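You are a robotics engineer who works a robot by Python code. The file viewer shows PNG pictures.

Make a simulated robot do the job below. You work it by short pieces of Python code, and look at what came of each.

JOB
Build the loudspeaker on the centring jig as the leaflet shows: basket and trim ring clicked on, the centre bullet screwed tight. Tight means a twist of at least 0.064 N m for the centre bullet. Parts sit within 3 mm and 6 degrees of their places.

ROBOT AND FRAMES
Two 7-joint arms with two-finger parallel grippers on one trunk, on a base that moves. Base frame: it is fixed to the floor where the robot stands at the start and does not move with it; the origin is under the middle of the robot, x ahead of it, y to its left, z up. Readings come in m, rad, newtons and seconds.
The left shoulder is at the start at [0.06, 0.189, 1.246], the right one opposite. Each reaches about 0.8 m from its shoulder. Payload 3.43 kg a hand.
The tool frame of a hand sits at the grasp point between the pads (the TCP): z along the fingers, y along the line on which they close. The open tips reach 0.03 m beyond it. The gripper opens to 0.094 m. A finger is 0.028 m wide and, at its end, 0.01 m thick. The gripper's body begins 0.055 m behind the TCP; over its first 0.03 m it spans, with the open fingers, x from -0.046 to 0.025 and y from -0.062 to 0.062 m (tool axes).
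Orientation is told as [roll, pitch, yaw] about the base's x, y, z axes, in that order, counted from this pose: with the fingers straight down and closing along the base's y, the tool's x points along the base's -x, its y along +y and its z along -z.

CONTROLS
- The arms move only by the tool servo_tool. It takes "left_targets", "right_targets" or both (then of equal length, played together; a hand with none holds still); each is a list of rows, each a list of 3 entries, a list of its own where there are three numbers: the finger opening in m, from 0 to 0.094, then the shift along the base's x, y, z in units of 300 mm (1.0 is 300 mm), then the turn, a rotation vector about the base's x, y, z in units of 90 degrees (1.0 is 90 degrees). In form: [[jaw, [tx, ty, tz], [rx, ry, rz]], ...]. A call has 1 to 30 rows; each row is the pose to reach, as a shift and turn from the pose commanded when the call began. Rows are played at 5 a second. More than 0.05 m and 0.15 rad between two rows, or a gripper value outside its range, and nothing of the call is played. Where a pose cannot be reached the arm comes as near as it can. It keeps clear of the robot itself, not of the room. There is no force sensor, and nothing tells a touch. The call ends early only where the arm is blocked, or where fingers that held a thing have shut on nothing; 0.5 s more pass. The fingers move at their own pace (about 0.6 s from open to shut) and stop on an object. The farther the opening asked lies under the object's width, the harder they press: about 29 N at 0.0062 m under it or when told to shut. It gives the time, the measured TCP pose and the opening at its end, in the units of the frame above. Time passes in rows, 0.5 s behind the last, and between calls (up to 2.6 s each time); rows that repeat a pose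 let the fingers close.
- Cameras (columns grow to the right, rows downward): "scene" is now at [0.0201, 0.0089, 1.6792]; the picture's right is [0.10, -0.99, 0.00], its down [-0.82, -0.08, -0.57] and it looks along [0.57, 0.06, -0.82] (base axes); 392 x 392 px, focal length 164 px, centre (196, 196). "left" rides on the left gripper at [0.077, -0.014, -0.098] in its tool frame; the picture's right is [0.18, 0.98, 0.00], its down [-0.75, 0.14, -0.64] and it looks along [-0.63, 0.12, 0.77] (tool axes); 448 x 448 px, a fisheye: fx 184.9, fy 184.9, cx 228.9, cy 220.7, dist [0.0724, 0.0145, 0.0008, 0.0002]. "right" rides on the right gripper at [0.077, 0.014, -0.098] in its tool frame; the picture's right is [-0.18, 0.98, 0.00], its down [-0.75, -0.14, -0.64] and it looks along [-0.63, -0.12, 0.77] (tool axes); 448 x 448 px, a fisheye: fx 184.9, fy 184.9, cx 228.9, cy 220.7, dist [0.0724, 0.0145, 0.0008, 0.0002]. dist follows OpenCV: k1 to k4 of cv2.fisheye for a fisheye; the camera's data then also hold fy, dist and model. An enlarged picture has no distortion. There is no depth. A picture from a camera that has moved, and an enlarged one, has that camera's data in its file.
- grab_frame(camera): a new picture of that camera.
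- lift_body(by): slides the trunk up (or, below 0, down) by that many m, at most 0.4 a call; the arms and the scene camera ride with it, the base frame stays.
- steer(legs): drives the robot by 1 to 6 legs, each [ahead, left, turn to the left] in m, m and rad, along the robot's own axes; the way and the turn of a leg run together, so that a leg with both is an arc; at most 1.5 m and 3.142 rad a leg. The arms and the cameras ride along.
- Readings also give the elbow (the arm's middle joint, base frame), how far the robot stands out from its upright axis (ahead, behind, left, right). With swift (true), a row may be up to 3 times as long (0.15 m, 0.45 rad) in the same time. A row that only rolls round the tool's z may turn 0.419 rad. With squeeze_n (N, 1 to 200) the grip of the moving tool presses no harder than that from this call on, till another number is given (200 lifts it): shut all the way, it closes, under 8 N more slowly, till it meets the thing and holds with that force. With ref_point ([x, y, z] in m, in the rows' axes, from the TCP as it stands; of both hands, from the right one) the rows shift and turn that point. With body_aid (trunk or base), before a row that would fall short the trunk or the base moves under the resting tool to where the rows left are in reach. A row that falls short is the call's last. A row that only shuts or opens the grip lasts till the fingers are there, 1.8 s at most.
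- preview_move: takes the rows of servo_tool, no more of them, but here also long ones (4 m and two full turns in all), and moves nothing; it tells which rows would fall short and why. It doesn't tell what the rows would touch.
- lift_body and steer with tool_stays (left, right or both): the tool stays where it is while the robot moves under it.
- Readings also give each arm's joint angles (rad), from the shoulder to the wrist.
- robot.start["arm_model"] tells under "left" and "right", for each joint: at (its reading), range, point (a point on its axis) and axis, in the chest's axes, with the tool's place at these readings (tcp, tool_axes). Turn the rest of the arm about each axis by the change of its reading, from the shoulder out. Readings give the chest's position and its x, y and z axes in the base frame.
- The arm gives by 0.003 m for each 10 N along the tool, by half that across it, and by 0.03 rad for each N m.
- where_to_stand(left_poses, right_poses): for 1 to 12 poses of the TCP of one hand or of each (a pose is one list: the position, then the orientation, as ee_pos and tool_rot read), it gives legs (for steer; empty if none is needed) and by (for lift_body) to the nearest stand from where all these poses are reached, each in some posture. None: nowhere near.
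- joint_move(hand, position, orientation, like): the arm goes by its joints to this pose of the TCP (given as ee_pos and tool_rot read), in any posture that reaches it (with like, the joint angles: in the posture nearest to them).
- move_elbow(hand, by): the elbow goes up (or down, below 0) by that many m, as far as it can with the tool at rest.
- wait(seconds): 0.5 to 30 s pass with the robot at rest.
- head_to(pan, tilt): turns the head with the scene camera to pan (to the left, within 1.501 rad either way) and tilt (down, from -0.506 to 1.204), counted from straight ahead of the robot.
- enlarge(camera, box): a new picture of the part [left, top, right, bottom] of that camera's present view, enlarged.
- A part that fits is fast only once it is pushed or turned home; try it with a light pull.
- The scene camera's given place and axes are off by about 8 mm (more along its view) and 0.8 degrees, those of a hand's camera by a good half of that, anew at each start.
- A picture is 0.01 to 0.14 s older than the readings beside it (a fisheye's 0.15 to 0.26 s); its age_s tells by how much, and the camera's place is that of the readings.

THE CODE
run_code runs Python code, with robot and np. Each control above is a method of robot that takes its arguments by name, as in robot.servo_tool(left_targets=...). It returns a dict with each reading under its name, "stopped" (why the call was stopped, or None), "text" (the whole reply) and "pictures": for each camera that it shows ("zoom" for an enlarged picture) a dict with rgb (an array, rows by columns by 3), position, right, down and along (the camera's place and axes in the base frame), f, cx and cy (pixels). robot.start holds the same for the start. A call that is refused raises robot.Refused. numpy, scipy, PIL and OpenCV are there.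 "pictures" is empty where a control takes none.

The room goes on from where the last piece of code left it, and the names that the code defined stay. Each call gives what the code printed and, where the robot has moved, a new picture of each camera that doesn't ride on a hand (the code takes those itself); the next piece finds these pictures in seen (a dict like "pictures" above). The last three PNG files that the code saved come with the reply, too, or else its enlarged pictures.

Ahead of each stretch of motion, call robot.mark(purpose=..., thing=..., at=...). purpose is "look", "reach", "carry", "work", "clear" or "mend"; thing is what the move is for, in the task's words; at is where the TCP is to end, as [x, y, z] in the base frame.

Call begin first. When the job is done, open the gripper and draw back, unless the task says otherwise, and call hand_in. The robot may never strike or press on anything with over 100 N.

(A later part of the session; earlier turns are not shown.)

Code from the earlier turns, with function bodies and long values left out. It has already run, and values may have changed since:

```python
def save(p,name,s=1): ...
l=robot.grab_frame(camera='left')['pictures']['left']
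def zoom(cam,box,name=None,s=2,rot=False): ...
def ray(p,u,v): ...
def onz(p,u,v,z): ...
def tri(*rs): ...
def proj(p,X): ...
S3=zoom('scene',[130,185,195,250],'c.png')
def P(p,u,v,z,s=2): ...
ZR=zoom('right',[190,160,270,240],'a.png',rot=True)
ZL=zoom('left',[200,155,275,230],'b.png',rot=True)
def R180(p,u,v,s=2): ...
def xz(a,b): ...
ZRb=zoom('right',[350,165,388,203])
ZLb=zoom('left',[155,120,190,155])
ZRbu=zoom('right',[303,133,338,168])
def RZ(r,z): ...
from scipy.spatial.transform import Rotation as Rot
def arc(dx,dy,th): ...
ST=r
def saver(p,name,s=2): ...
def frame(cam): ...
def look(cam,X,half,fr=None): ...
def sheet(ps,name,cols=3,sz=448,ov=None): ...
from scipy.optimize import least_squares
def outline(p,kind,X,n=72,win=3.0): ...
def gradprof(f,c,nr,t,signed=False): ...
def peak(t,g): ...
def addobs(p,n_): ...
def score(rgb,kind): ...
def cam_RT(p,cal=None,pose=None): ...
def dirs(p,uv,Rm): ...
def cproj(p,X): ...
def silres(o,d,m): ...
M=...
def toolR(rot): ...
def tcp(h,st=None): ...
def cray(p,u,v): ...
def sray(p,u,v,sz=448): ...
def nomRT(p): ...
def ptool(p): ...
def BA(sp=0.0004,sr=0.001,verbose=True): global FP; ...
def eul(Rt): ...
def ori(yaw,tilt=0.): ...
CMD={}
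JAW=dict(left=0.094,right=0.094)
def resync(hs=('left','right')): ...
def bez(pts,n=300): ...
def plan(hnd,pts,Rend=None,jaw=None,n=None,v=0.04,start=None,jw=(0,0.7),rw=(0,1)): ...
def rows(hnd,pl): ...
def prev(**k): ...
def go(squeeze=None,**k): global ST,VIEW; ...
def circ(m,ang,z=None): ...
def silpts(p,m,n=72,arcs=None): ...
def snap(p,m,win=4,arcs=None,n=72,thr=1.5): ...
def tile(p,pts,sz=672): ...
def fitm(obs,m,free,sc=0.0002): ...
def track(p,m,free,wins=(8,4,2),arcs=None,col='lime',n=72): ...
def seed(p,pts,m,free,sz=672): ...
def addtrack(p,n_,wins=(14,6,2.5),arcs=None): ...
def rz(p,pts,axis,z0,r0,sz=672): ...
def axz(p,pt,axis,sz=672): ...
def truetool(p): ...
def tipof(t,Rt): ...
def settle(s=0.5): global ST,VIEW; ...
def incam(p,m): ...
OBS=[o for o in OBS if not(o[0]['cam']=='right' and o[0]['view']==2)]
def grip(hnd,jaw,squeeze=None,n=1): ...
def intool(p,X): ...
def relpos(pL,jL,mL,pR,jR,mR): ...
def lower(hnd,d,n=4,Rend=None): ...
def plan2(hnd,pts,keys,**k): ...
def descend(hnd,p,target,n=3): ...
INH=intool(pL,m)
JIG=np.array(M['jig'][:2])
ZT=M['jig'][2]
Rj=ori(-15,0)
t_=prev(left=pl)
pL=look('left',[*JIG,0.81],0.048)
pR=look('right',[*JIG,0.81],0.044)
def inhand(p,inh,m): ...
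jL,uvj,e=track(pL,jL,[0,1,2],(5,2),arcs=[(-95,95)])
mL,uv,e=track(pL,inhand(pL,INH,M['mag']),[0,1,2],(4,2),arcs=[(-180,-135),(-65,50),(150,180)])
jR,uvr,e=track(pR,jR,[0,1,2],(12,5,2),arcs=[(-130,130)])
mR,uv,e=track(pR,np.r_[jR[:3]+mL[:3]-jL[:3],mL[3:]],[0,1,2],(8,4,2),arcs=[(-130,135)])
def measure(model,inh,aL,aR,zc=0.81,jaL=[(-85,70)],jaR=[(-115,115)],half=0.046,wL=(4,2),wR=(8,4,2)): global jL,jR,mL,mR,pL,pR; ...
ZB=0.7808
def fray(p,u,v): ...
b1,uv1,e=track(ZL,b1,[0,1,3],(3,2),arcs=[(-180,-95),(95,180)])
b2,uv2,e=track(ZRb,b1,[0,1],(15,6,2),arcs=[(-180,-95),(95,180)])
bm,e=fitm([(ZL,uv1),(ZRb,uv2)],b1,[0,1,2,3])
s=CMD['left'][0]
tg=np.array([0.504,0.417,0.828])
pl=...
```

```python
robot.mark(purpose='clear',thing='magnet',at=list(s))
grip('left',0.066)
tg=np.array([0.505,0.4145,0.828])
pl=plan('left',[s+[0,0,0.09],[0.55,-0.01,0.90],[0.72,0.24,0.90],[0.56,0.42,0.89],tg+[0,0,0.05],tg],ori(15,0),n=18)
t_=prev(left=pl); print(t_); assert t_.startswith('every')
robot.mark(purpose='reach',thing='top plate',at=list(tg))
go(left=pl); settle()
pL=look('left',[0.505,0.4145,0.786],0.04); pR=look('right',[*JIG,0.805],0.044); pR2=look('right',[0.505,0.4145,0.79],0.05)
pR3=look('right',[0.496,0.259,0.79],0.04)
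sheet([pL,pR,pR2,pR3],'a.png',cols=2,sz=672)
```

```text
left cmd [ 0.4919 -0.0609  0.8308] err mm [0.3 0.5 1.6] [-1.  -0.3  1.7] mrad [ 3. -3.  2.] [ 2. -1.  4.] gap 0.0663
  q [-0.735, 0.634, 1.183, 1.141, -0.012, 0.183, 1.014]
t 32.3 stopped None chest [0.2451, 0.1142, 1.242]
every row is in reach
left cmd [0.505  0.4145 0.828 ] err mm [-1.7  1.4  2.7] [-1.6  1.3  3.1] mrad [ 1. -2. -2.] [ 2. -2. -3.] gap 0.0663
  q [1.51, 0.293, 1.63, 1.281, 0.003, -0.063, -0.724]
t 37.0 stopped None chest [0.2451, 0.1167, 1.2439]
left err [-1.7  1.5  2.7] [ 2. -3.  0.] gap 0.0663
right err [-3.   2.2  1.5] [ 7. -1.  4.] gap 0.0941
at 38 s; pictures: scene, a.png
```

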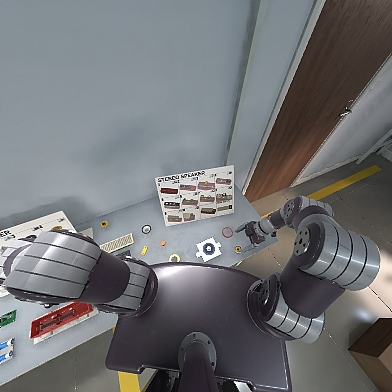

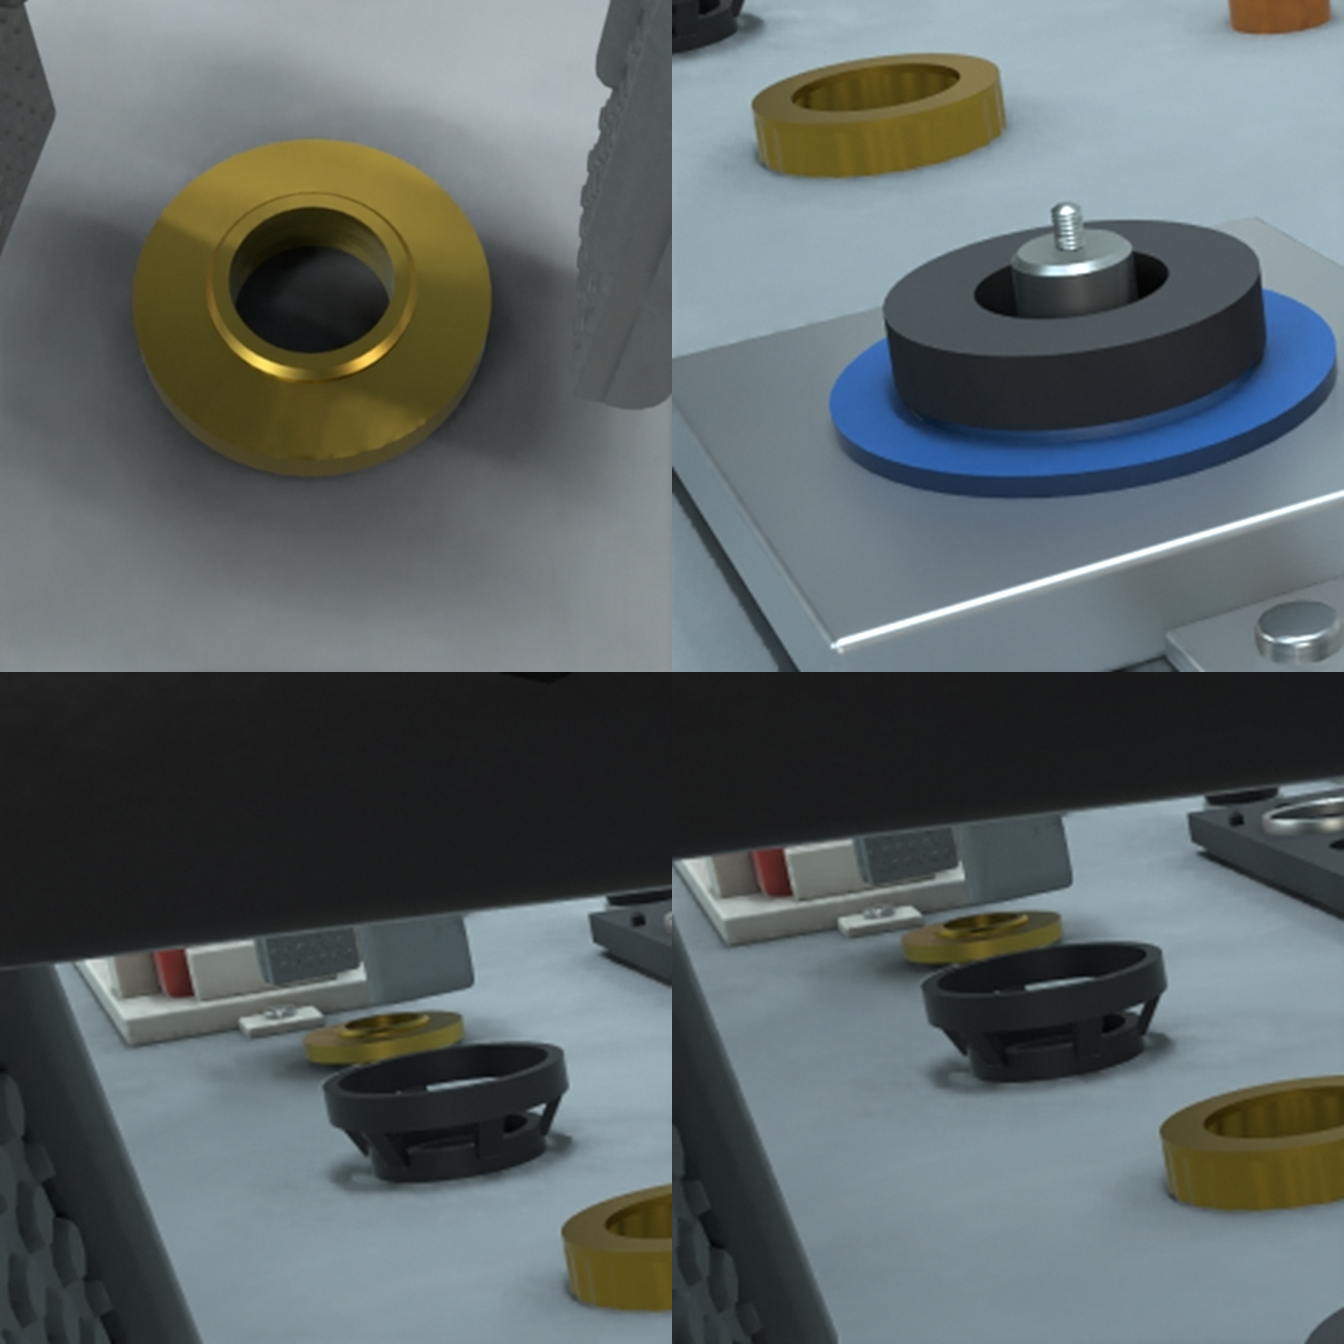

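```python
m=seed(pL,[(133,300),(491,300),(312,139),(312,477),(185,188),(440,188),(200,440),(425,440)],[0.505,0.4145,0.788,0.023,0.005],[0,1,3,4]); m,uvL,e=track(pL,m,[0,1,3,4],(3,2),n=120); print(m,e)
m2=seed(pR2,[(304,1040),(464,1020),(330,1025),(430,1011),(345,1066),(460,1040),(308,1058)],m,[0,2]); m2,uv2,e=track(pR2,m2,[0,2],(2,2),arcs=[(-150,-10),(50,150)]); print(m2,e)
mt,e=fitm([(pL,uvL),(pR2,uv2)],m,[0,1,2,3,4]); print(mt,e)
print('collar base',rz(pL,[(207,290),(419,290),(312,383),(312,192)],mt,mt[2],0.013))
print('collar top',rz(pL,[(215,283),(411,283),(312,370),(245,345),(380,345)],mt,mt[2],0.013))
print('hole top',rz(pL,[(230,280),(395,280),(312,207),(312,352)],mt,mt[2],0.01))
mm,e=fitm([(pL,tile(pL,[(312,246),(255,268),(370,268)]))],[*mt[:2],0.78,0.0105,0],[2]); print('hole bottom',mm)
jR,uvr,e=track(pR,jR,[0,1,2],(12,5,2),arcs=[(-120,120)],n=120)
mg,uv,e=track(pR,np.r_[jR[:2],jR[2]+0.012,0.025,0.010],[0,2,4],(6,3,2),arcs=[(-160,160)],n=120); print(jR,mg,e)
sheet([pL,pR2,pR],'a.png')
```

```text
[0.5058 0.4147 0.788  0.0232 0.0051] 1.6599603465887458e-05
[0.5055 0.4147 0.7874 0.0232 0.0051] 0.00046878981543539873
[0.5061 0.4149 0.7871 0.0234 0.0049] 3.14187897071036e-05
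collar base (array([0.7879, 0.0139]), 0.03)
collar top (array([0.7888, 0.0126]), 0.09)
hole top (array([0.7894, 0.0106]), 0.04)
hole bottom [0.5061 0.4149 0.7795 0.0105 0.    ]
[ 0.4919 -0.0612  0.797   0.034   0.0031] [ 0.4918 -0.0612  0.8089  0.025   0.0101] 4.6179697425624555e-05
at 38 s; pictures: a.png
```

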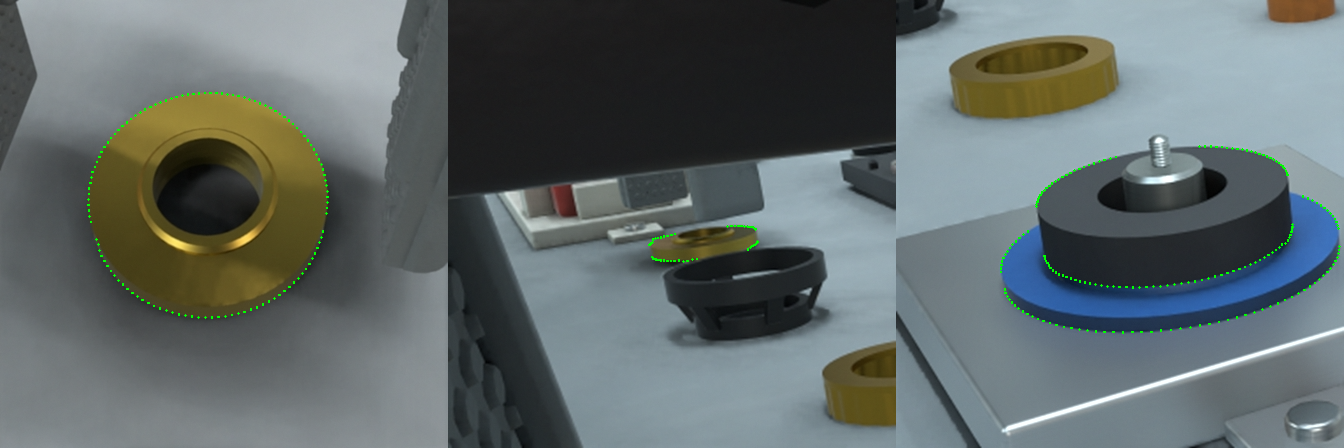

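```python
mt,e=fitm([(pL,uvL)],[*mt[:3],0.023,0.005],[0,1,2]); print(mt,e); MT=mt
pl=descend('left',pL,[mt[0],mt[1],mt[2]-0.0050])
pl+=[pl[-1],(0.0,)+pl[-1][1:]]
robot.mark(purpose='reach',thing='top plate',at=list(pl[-1][1]))
go(left=pl)
pL=look('left',mt[:3],0.04)
m,uv,e=track(pL,mt,[0,1,2],(8,4,2),arcs=[(-180,-125),(-70,55),(145,180)]); INH=intool(pL,m); print(m,e,INH)
sheet([pL],'a.png',cols=1,sz=672)
```

```text
[0.5051 0.4144 0.7894 0.023  0.005 ] 1.570221037123544e-05
d mm [  1.5  -1.6 -16.7]
left cmd [0.5065 0.4129 0.8113] err mm [-1.4  0.9  2.1] [-0.8  0.6  2.2] mrad [1. 0. 0.] [-0.  3.  1.] gap 0.0449
  q [1.496, 0.438, 1.545, 1.279, 0.017, -0.12, -0.724]
t 39.4 stopped None chest [0.2451, 0.1167, 1.2438]
[0.5066 0.4137 0.789  0.023  0.005 ] 8.135894597258511e-05 [-0.0009 -0.0001  0.0245]
at 39 s; pictures: scene, a.png
```

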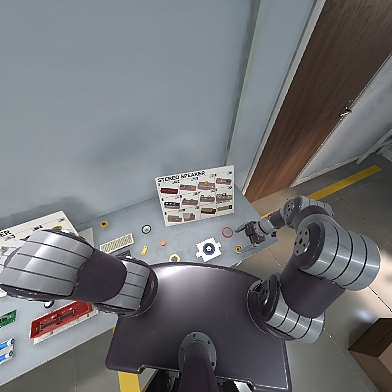

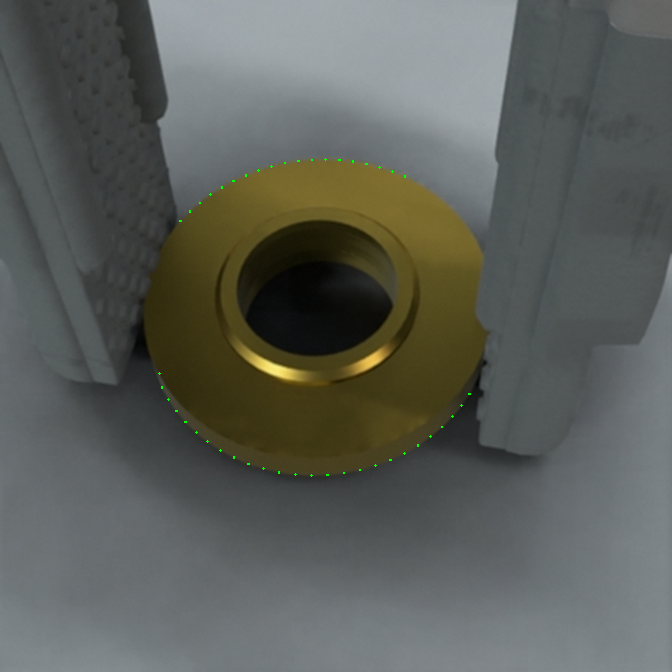

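```python
def fit5(obs,m,extra=()):
    # obs: (picture, uv, (dz, r, h)); returns centre of the top face and tilt (rotvec x,y)
    ds=[]
    for p,uv,sh in obs: o,Rm=cam_RT(p); ds.append((o,dirs(p,uv,Rm),sh))
    def f(x):
        E=Rot.from_rotvec([x[3],x[4],0]).as_matrix()
        return np.concatenate([silres(E.T@(o-x[:3]),d@E,[0,0,*sh]) for o,d,sh in ds])
    s=least_squares(f,np.r_[m[:3],0,0],x_scale=[.001]*3+[.03]*2); s=least_squares(f,s.x,x_scale=[.001]*3+[.03]*2,loss='cauchy',f_scale=0.0001)
    return s.x[:3],np.degrees(s.x[3:]),round(float(np.median(abs(s.fun)))*1000,3)
print('before',fit5([(V:=None) or (pL,uv,(0,.023,.005))],m))
settle()
pL=look('left',mt[:3],0.04)
m,uv,e=track(pL,mt,[0,1,2],(8,4,3),arcs=[(-180,-100),(-80,58),(125,180)],n=144); print(m,e,intool(pL,m))
print(fit5([(pL,uv,(0,.023,.005))],m))
pR2=look('right',[0.505,0.4145,0.785],0.04)
sheet([pL,pR2],'a.png',cols=2,sz=672)
```

```text
before (array([0.5064, 0.4136, 0.7895]), array([-1.4136, -0.2207]), 0.013)
left err [-1.4  0.9  2.1] [1. 0. 0.] gap 0.0449
right err [-2.9  2.3  1.5] [ 7. -1.  4.] gap 0.0941
[0.5066 0.4136 0.7891 0.023  0.005 ] 0.0001046684518369416 [-0.0009 -0.0002  0.0244]
(array([0.5063, 0.4137, 0.7895]), array([-1.4295, -0.3515]), 0.016)
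at 40 s; pictures: scene, a.png
```

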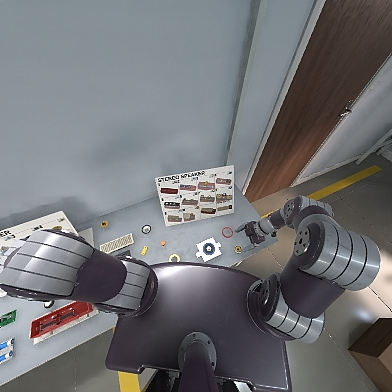

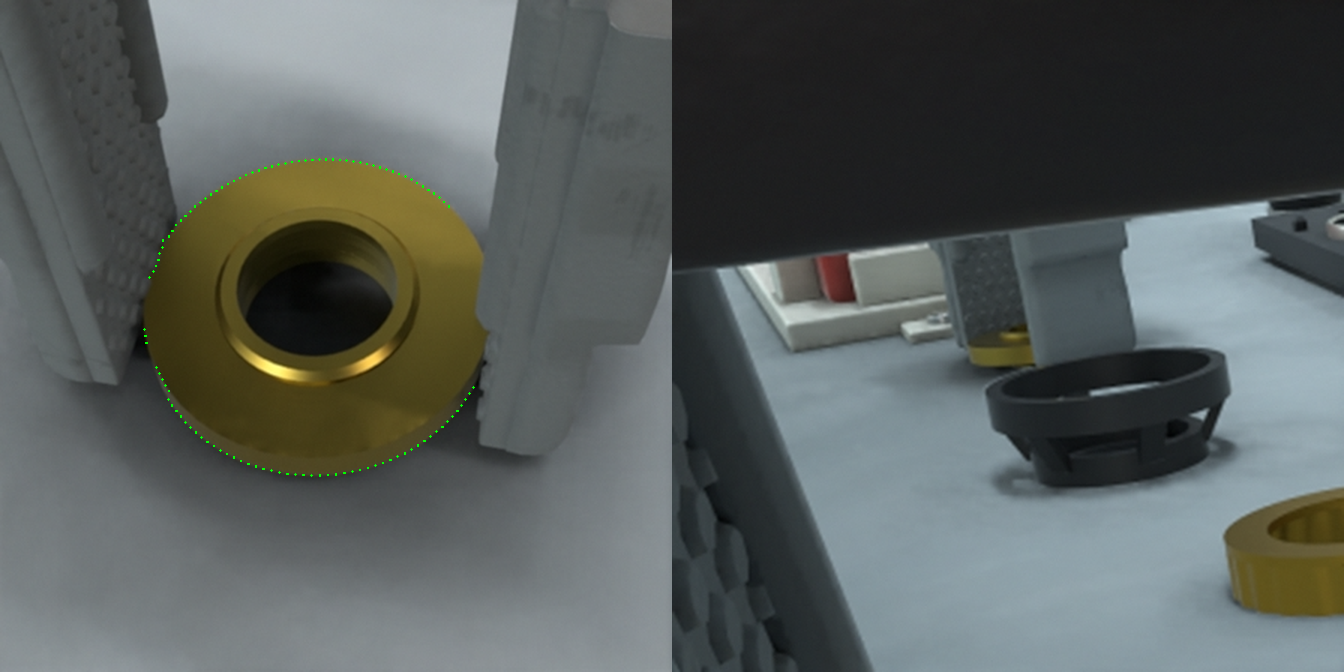

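```python
INH=np.array([-0.0007,-0.0001,0.0241])
ERR=np.array([-0.0003,-0.0004,0.001])
Rj=ori(-15,0); tg=np.array([JIG[0],JIG[1],ZT+0.029])-Rj@INH-ERR
s=CMD['left'][0]
pl=plan('left',[s+[0,0,0.09],[0.56,0.42,0.89],[0.72,0.24,0.91],[0.53,-0.03,0.91],tg+[0,0,0.07],tg],Rj,n=19)
t_=prev(left=pl); print(t_); assert t_.startswith('every')
robot.mark(purpose='carry',thing='top plate',at=list(tg))
go(left=pl); settle()
X=measure(MT,INH,[(-180,-110),(-75,55),(135,180)],[(-125,-45),(50,125)],jaL=[(-95,75)])
```

```text
every row is in reach
left cmd [ 0.4915 -0.0607  0.8494] err mm [-1.1 -0.1  1.1] [-1.5 -0.2 -0.3] mrad [ 6. -2.  2.] [ 5. -1.  1.] gap 0.0449
  q [-0.735, 0.942, 0.504, 1.702, 0.646, -0.005, 0.358]
t 44.8 stopped None chest [0.2448, 0.1125, 1.248]
left err [-1.1 -0.2  1.2] [ 6. -2.  2.] gap 0.0449
right err [-3.8  0.  -0.8] [ 9. -2.  4.] gap 0.0941
in hand [-0.001  -0.0001  0.0244]
fit mm [0.024 0.07  0.039 0.112]
left ref [ 0.4913 -0.0612  0.7962] single view rel mm [-0.14  0.06 28.68]
right ref [ 0.492  -0.0616  0.7976] single view rel mm [ 0.45  1.39 28.15]
triangulated rel mm [-0.03  0.05 28.55] miss [0.03 0.03]
at 45 s; pictures: scene, a.png
```

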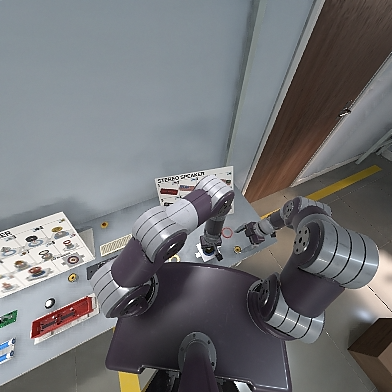

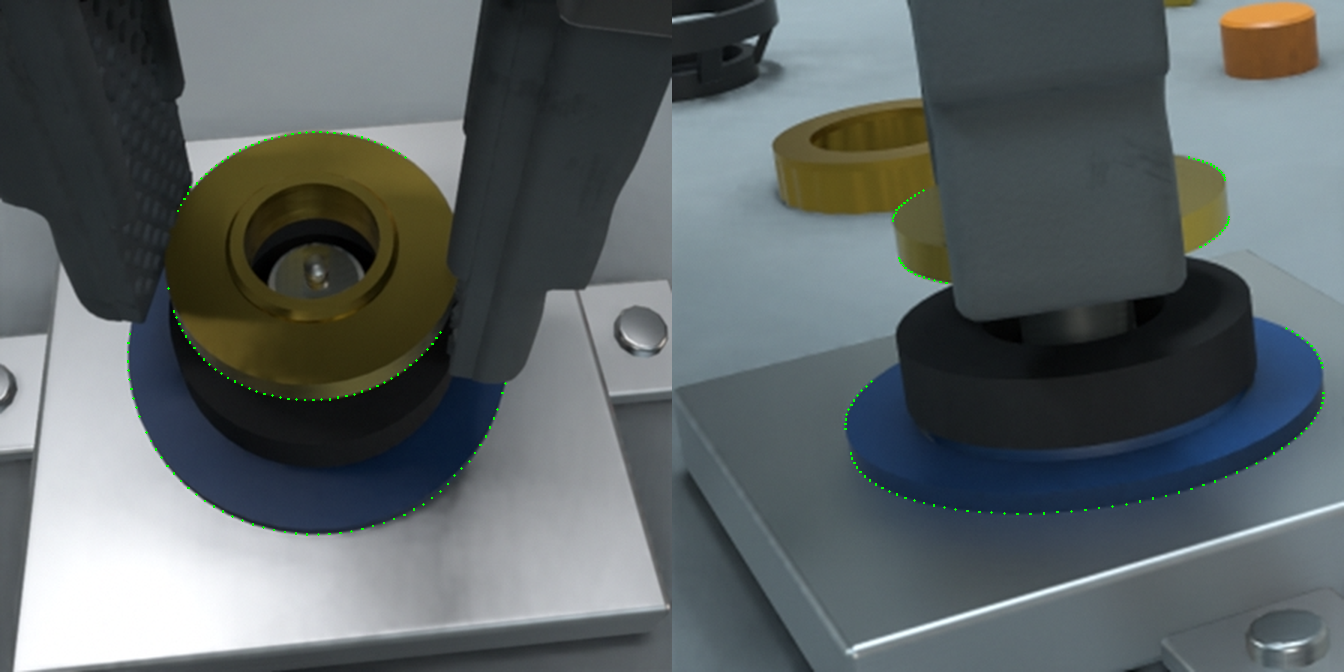

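```python
pl=lower('left',[0.0,-0.0002,-0.0111],n=3)
robot.mark(purpose='carry',thing='top plate',at=list(pl[-1][1]))
go(left=pl); settle()
X=measure(MT,INH,[(-180,-110),(-75,55),(135,180)],[(-125,-45),(50,125)],jaL=[(-85,65)])
```

```text
left cmd [ 0.4915 -0.0609  0.8383] err mm [-3.  -0.2  0.6] [-2.8  0.3  1.2] mrad [ 6. -2.  2.] [ 6. -1.  1.] gap 0.0449
  q [-0.738, 0.955, 0.552, 1.644, 0.646, -0.005, 0.361]
t 46.4 stopped None chest [0.2448, 0.1125, 1.248]
left err [-2.9  0.   0.7] [ 6. -2.  2.] gap 0.0449
right err [-3.8  0.  -0.8] [ 9. -2.  4.] gap 0.0941
in hand [-0.0011 -0.0001  0.0244]
fit mm [0.04  0.07  0.04  0.102]
left ref [ 0.4906 -0.0603  0.7973] single view rel mm [-0.84 -0.41 17.91]
right ref [ 0.492  -0.0615  0.7976] single view rel mm [-0.32  0.83 17.  ]
triangulated rel mm [-0.66 -0.4  17.48] miss [0.08 0.08]
at 47 s; pictures: scene, a.png
```

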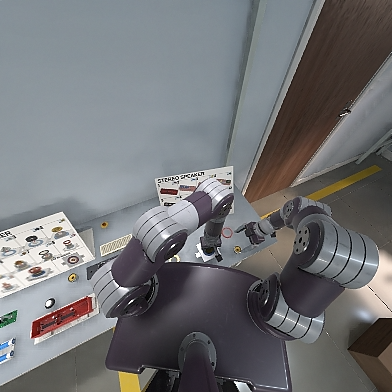

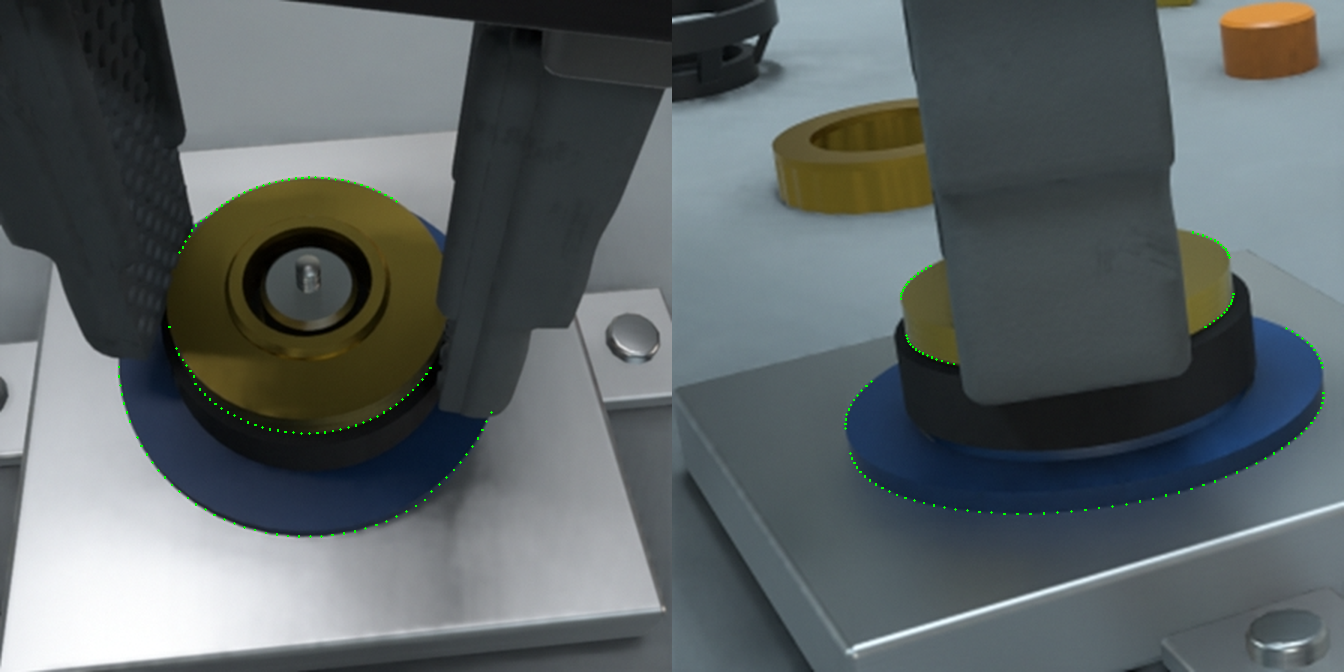

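```python
AM=robot.start['arm_model']
def FK(hnd,q):
    a=AM[hnd]; Rm=np.eye(3); t=np.zeros(3)
    for i in range(7):
        ax=np.array(a['axis'][i]); ax/=np.linalg.norm(ax); E=Rot.from_rotvec(ax*(q[i]-a['at'][i])).as_matrix(); pt=np.array(a['point'][i])
        t=t+Rm@(pt-E@pt); Rm=Rm@E
    return t+Rm@np.array(a['tcp']),Rm@np.array(a['tool_axes']).T
def IK(hnd,pos,Rt,cp,cR,q0):
    rg=np.array(AM[hnd]['range']); lo,hi=rg[:,0]+0.04,rg[:,1]-0.04; q0=np.clip(q0,lo+1e-4,hi-1e-4)
    def f(q):
        t,Rm=FK(hnd,q); return np.r_[(cp+cR@t-pos)*1000,Rot.from_matrix(cR@Rm@Rt.T).as_rotvec()*300,(q-q0)*0.2]
    s=least_squares(f,q0,bounds=(lo,hi)); return s.x.round(2),round(float(np.linalg.norm(s.fun[:6])),2)
cp=np.array(ST['chest position']); cR=np.array(ST['chest axes']).T
for sh,dh in (([-0.015,0.162,0],0),([-0.015,0.15,0],0),([0.015,0.135,0],0.17)):
    c2=cp+sh; R2=Rot.from_euler('z',dh).as_matrix()@cR; print(sh,dh,'S',c2+R2@[0.058,0.188,0])
    print(' right stay',IK('right',*CMD['right'],c2,R2,ST['right_joint angles']))
    for nm,hnd,pos,yaw in (('basket','left',[0.496,0.259,0.826],-15),('jig','left',[0.492,-0.061,0.86],-15),('coil','left',[0.878,0.431,0.825],0),('bullet','left',[0.402,0.123,0.825],-15),('trim','right',[0.536,-0.204,0.812],0),('jig','right',[0.492,-0.061,0.86],0)):
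        print(' ',nm,hnd,IK(hnd,np.array(pos),ori(yaw),c2,R2,np.array([0,0.8,0.8,1.2,0,0.3,0])))
print(ST['robot x, y, heading'])
```

```text
[-0.015, 0.162, 0] 0 S [0.3746 0.4077 1.2481]
 right stay (array([ 0.52,  1.41, -0.04,  1.28,  0.46,  0.92, -2.72]), 0.01)
  basket left (array([-0.36,  0.63,  1.21,  1.59, -0.01, -0.29,  0.63]), 0.0)
  jig left (array([-0.8 ,  1.14,  0.52,  0.87,  0.  ,  0.61,  1.06]), 0.0)
  coil left (array([ 0.57,  1.37,  0.38,  0.7 ,  0.  ,  0.69, -0.05]), 0.0)
  bullet left (array([-0.95,  0.71,  1.08,  1.35,  0.61,  0.  ,  0.61]), 0.0)
  trim right (array([ 0.16,  1.19,  0.58,  0.88, -0.  ,  0.49, -0.68]), 0.0)
  jig right (array([-0.09,  0.71,  0.91,  1.36, -0.01,  0.17, -0.42]), 0.0)
[-0.015, 0.15, 0] 0 S [0.3746 0.3957 1.2481]
 right stay (array([ 0.5 ,  1.22,  0.34,  1.1 ,  0.47,  0.92, -2.71]), 0.0)
  basket left (array([-0.32,  0.63,  1.23,  1.6 , -0.01, -0.32,  0.59]), 0.0)
  jig left (array([-0.79,  1.09,  0.57,  0.91,  0.  ,  0.57,  1.06]), 0.0)
  coil left (array([ 0.6 ,  1.38,  0.38,  0.7 ,  0.  ,  0.69, -0.07]), 0.0)
  bullet left (array([-0.94,  0.75,  1.  ,  1.46, -0.01, -0.07,  1.22]), 0.0)
  trim right (array([ 0.13,  1.17,  0.61,  0.91, -0.  ,  0.46, -0.66]), 0.0)
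  jig right (array([-0.13,  0.7 ,  0.92,  1.37, -0.01,  0.15, -0.39]), 0.0)
[0.015, 0.135, 0] 0.17 S [0.38   0.4033 1.2481]
 right stay (array([ 0.78,  0.88,  0.96,  0.84,  0.41,  0.92, -2.77]), 0.0)
  basket left (array([-0.54,  0.63,  1.23,  1.6 , -0.  , -0.32,  0.64]), 0.0)
  jig left (array([-0.98,  1.11,  0.54,  0.89,  0.  ,  0.59,  1.07]), 0.0)
  coil left (array([ 0.41,  1.34,  0.41,  0.73,  0.  ,  0.66, -0.06]), 0.0)
  bullet left (array([-1.14,  0.68,  1.13,  1.33,  0.62,  0.  ,  0.62]), 0.0)
  trim right (array([ 0.37,  0.98,  0.8 ,  1.1 , -0.01,  0.26, -0.72]), 0.0)
  jig right (array([ 0.07,  0.61,  1.  ,  1.59,  0.03, -0.06, -0.46]), 0.0)
[0.2484, 0.1154, -0.529]
at 47 s; pictures: none, as the robot has not moved
```

```python
s=CMD['left'][0]
robot.mark(purpose='clear',thing='top plate',at=list(s+[0,0,0.03]))
pl=[(0.074,)+CMD['left']]; JAW['left']=0.074
pl+=plan('left',[s+[0,0,0.02],s+[0.005,0.01,0.032]],n=3)
go(left=pl)
robot.mark(purpose='reach',thing='basket',at=[0.485,0.10,0.87])
r=robot.steer(legs=[[-0.087,0.125,0.0]],tool_stays='right'); ST=r; print(r['text'])
settle(); oldR=CMD['right']; resync(); print(oldR[0],CMD['right'][0],CMD['left'][0])
pR=look('right',[*JIG,0.805],0.044); pL=look('left',[*JIG,0.805],0.044)
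sheet([pL,pR],'a.png',cols=2,sz=672)
tg=np.array([0.496,0.259,0.842]); s=CMD['left'][0]
pl=plan('left',[[0.50,0.2,0.875],tg+[0,0,0.035],tg],ori(-15),n=8); print(prev(left=pl))
```

```text
left cmd [ 0.4965 -0.0509  0.8703] err mm [-1.1  0.9  1.2] [-0.9  1.1  2.2] mrad [-2.  3.  2.] [-4.  2.  2.] gap 0.0741
  q [-0.707, 0.806, 0.611, 1.717, 0.625, 0.005, 0.349]
t 48.3 stopped None chest [0.2448, 0.1129, 1.248]
time: 52.1
left_ee_pos: [0.4833, 0.1019, 0.872]
left_tool_rot: [-0.001, 0.002, -0.26]
left_finger_gap: 0.0741
left_joint angles: [-0.707, 0.799, 0.637, 1.695, 0.325, 0.009, 0.649]
left_elbow: [0.4696, 0.1374, 1.3479]
right_ee_pos: [0.4476, -0.2314, 0.8671]
right_tool_rot: [0.003, -0.533, 1.312]
right_finger_gap: 0.0941
right_joint angles: [0.522, 1.152, 0.529, 0.937, 0.445, 0.965, -2.698]
right_elbow: [0.3399, -0.1855, 1.2653]
trunk travel left (down, up): [-0.823, 0.167]
robot x, y, heading: [0.2314, 0.2683, -0.528]
stands out: [0.519, 0.256, 0.279, 0.483]
chest position: [0.2338, 0.2636, 1.251]
chest axes: [[0.8635, -0.5043, -0.002], [0.5043, 0.8635, 0.0018], [0.0008, -0.0026, 1.0]]
head pan, tilt: [0.103, 0.96]
left err [-13.1 153.    1.8] [-0.  2.  2.] gap 0.0741
right err [-2.3 -1.1 -0.6] [ 9. -2.  4.] gap 0.0941
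[ 0.45  -0.23   0.868] [ 0.4473 -0.2307  0.8674] [0.4838 0.1018 0.872 ]
every row is in reach
at 53 s; pictures: scene, a.png
```

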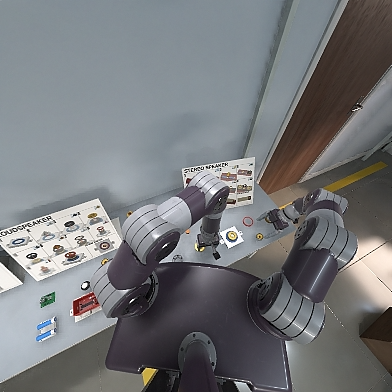

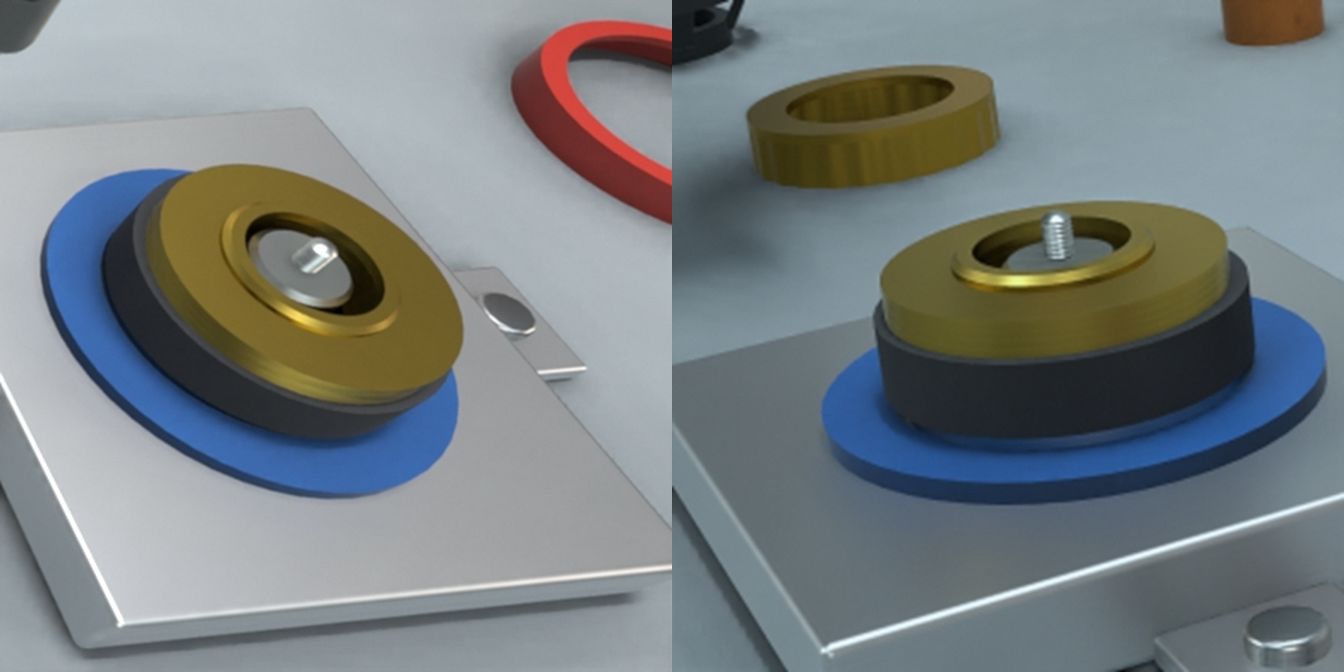

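```python
PL24,PR24=pL,pR
z1=zoom('scene',[0,190,128,300],'a.png',s=2.5)
z2=zoom('scene',[18,235,68,285],'b.png',s=2.5)
z3=zoom('scene',[55,215,118,278],'c.png',s=2.5)
```

```text
at 53 s; pictures: a.png, b.png, c.png
```

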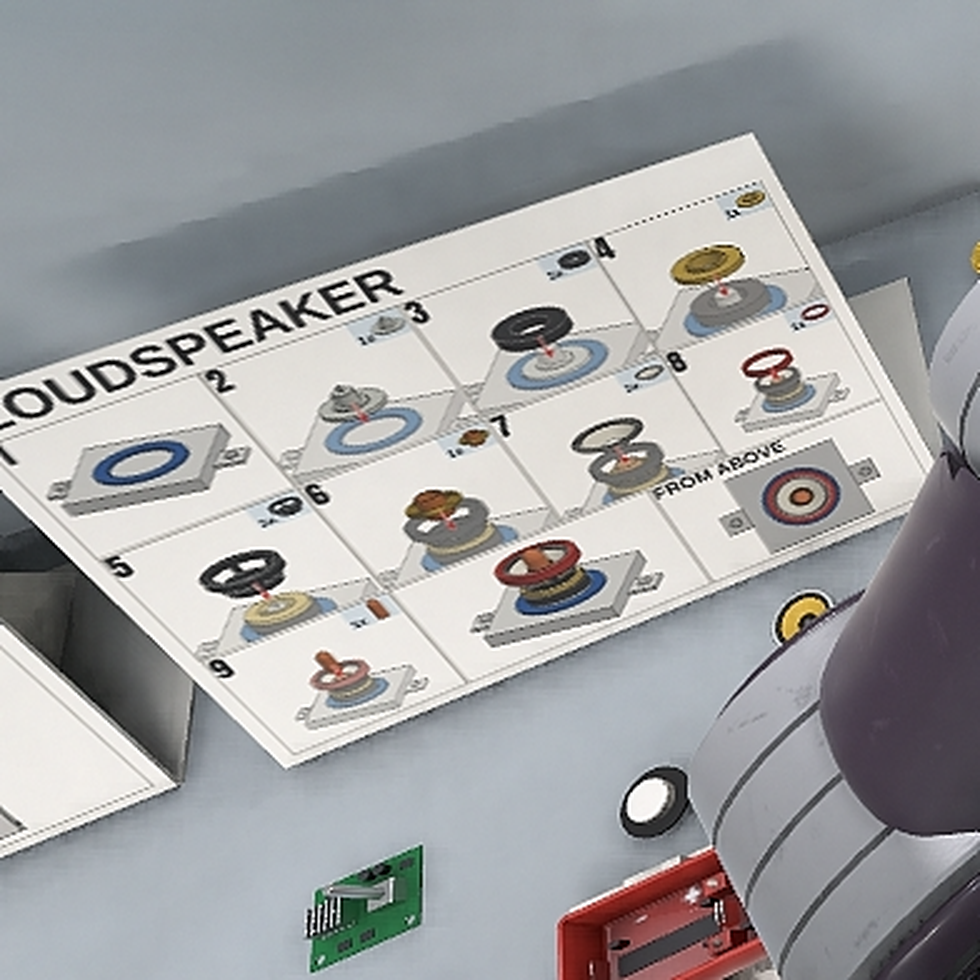

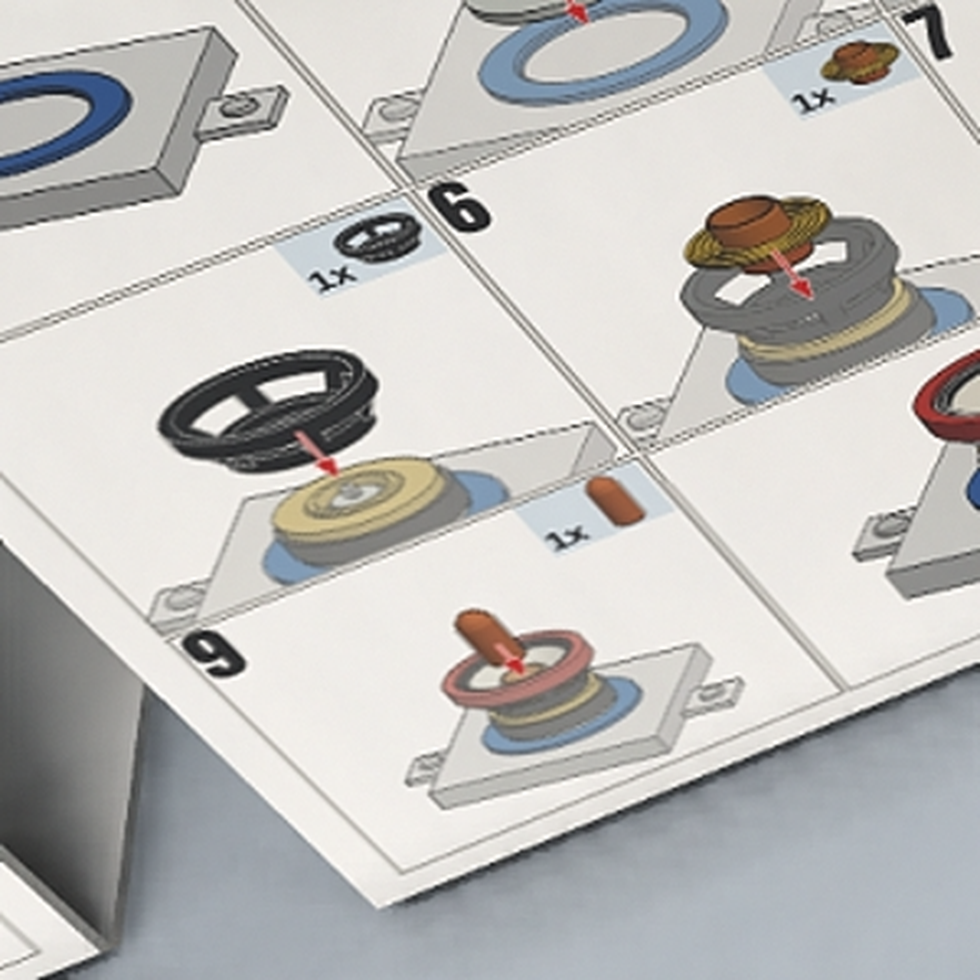

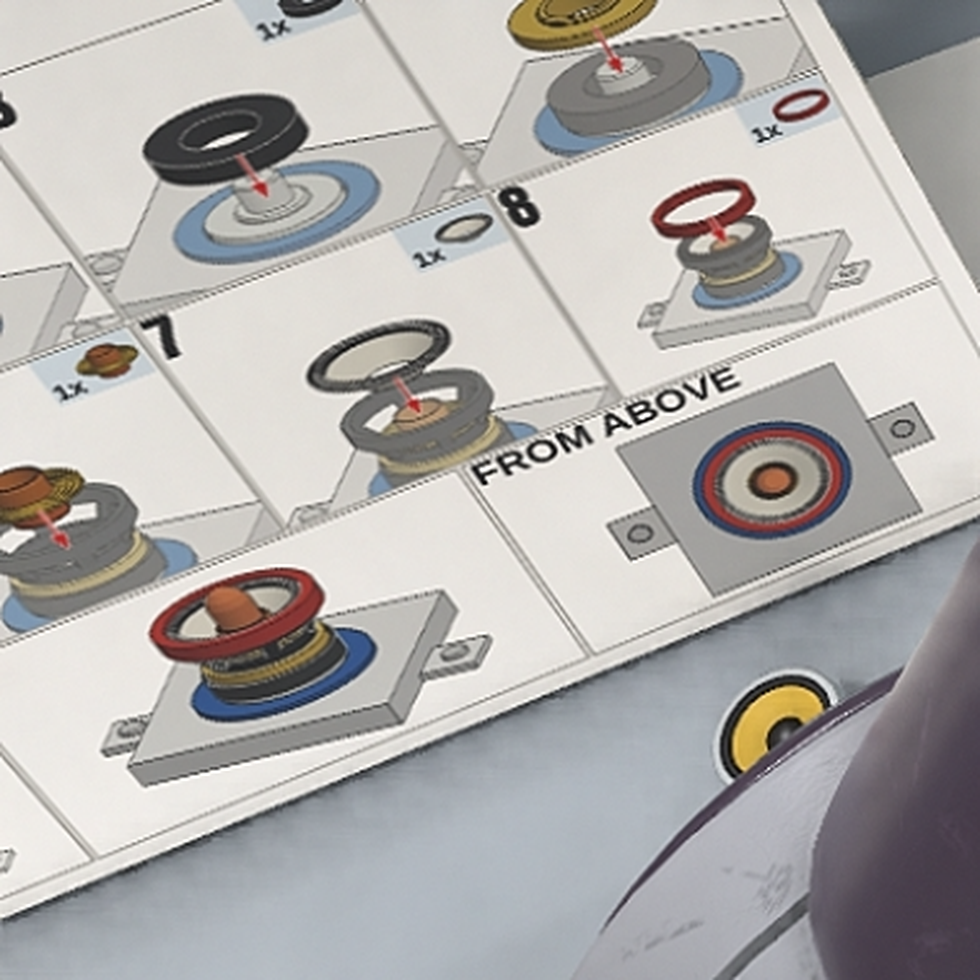

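```python
a=RZ(sray(ZR,133,490,896),0.787); b=RZ(sray(ZR,744,388,896),0.787); tab=np.degrees(np.arctan2(*(a-b)[1::-1])); print('tab axis',tab)
sp=[np.degrees(np.arctan2(*(RZ(sray(ZL,u,v,896),0.791)-bm[:3])[1::-1])) for u,v in[(397,363),(523,368),(330,462),(579,468)]]; print(sp)
off=np.mean([(x-tab+30)%60-30 for x in sp]); print('off',off)
YG=-15+off
tg=np.array([0.496,0.259,0.840]); s=CMD['left'][0]
pl=plan('left',[[0.50,0.2,0.875],tg+[0,0,0.035],tg],ori(YG),n=8); t_=prev(left=pl); print(t_); assert t_.startswith('every')
robot.mark(purpose='reach',thing='basket',at=list(tg))
go(left=pl); settle()
pL=look('left',[0.496,0.259,0.795],0.042)
m,uv,e=track(pL,np.r_[bm[:4],0.007],[0,1,2],(14,6,2),arcs=[(-180,60),(125,180)],n=120); m,uv,e=track(pL,m,[0,1,3,4],(3,2),arcs=[(-180,60),(125,180)],n=120); print(m,e)
pR=look('right',[0.496,0.259,0.79],0.04)
sheet([pL,pR],'a.png',cols=2,sz=672)
```

```text
tab axis 90.514243097957
[np.float64(38.38486579588387), np.float64(-21.00264734797438), np.float64(99.72242973134487), np.float64(-82.70911992310009)]
off 8.084638966081567
every row is in reach
left cmd [0.496 0.259 0.84 ] err mm [ 0.5 -1.1 -0.7] [ 1.5 -0.6 -0.1] mrad [ 5.  0. -0.] [4. 2. 1.] gap 0.0741
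  q [-0.353, 0.304, 1.593, 1.391, 0.01, -0.145, 0.75]
t 54.7 stopped None chest [0.2338, 0.2643, 1.2503]
left err [ 0.6 -1.2 -0.7] [ 5.  0. -0.] gap 0.0741
right err [ 0.5 -0.4 -0. ] [2. 0. 2.] gap 0.0941
[0.496  0.2592 0.8041 0.0278 0.0079] 1.587373352730445e-05
at 55 s; pictures: scene, a.png
```

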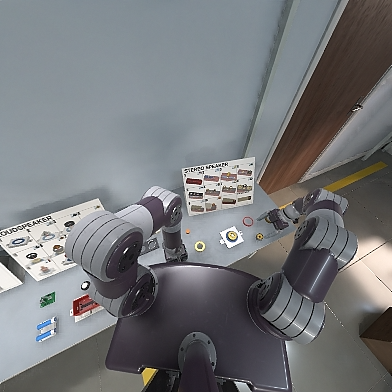

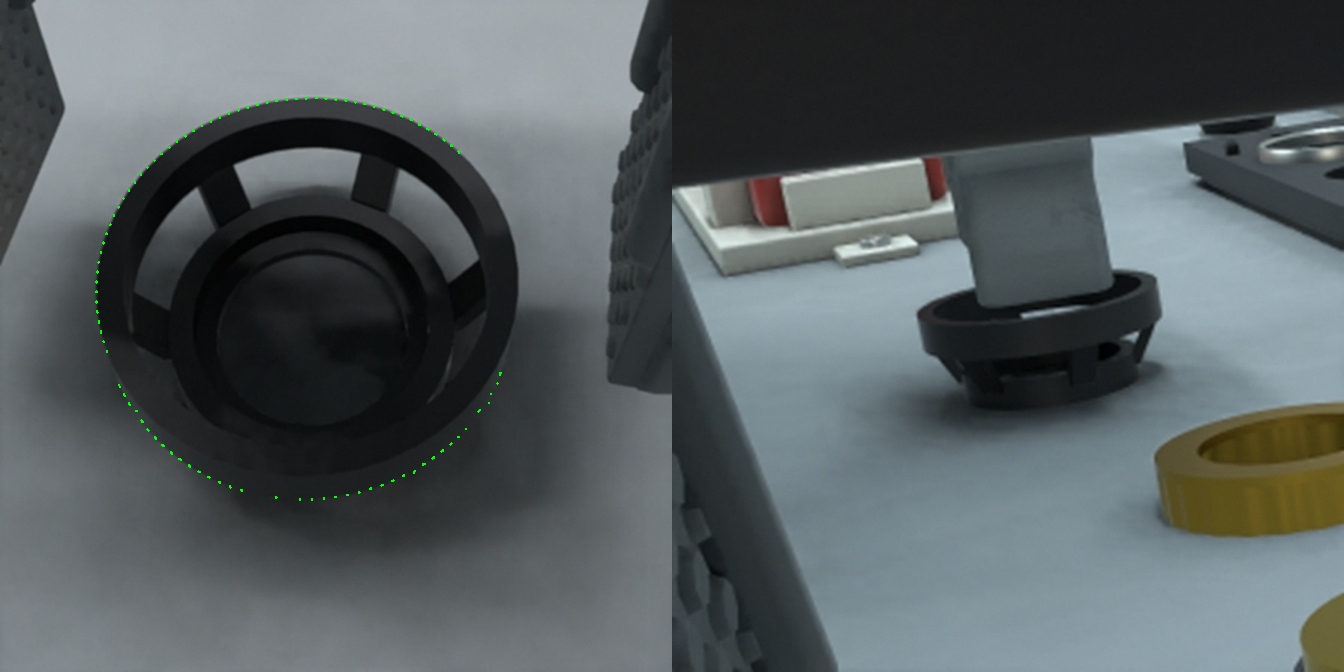

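```python
def bright(p,g=0.55):
    q=dict(p); q['rgb']=255*(p['rgb']/255.)**g; q['ov']=list(p.get('ov',[])); return q
MB,e=fitm([(pL,uv),(ZL,uv1),(ZRb,uv2)],m,[0,1,2,3,4]); print(MB,e)
MB,e=fitm([(pL,uv)],MB,[0,1,2]); print(MB,e)
pb=bright(pL)
print('rim inner',rz(pL,[(310,118),(200,157),(440,168),(495,270),(122,280)],MB,MB[2],0.025))
print('hub outer top',rz(pL,[(310,196),(170,320),(455,305),(200,245),(430,245)],MB,0.787,0.02))
print('hub inner top',rz(pL,[(310,217),(193,325),(432,315),(225,255),(400,250)],MB,0.787,0.017))
print('hole top',rz(pL,[(315,250),(215,340),(413,330),(315,425)],MB,0.783,0.0145))
PB=pL
pl=descend('left',pL,[MB[0],MB[1],MB[2]-0.011])
pl+=[pl[-1],(0.0,)+pl[-1][1:]]
robot.mark(purpose='reach',thing='basket',at=list(pl[-1][1]))
go(left=pl)
pL=bright(look('left',[0.496,0.259,0.795],0.042))
m,uv,e=track(pL,MB,[0,1,2],(10,4,2),arcs=[(-180,-125),(-55,45),(145,180)],n=120); INH=intool(pL,m); print(m,e,INH,fit5([(pL,uv,(0,*MB[3:]))],m))
sheet([pb,pL],'a.png',cols=2,sz=672)
```

```text
[0.4918 0.2586 0.8116 0.0263 0.0071] 7.542570021899439e-05
[0.4918 0.2586 0.8116 0.0263 0.0071] 1.7622305318692327e-05
rim inner (array([0.8096, 0.0236]), 0.05)
hub outer top (array([0.7972, 0.0195]), 0.09)
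hub inner top (array([0.7967, 0.0162]), 0.12)
hole top (array([0.7929, 0.0131]), 0.21)
d mm [-5.7  0.2 -9.3]
left cmd [0.4903 0.2592 0.8307] err mm [-0.1 -0.1 -1.7] [ 0.   0.5 -1.3] mrad [-1. -1. -0.] [1. 2. 0.] gap 0.0546
  q [-0.374, 0.417, 1.517, 1.422, 0.0, -0.216, 0.784]
t 57.2 stopped None chest [0.2339, 0.2642, 1.2508]
[0.4954 0.2591 0.8038 0.0263 0.0071] 0.00010324446329686848 [-0.0052  0.      0.0257] (array([0.494 , 0.2588, 0.8068]), array([-0.3757,  3.0757]), 0.025)
at 57 s; pictures: scene, a.png
```

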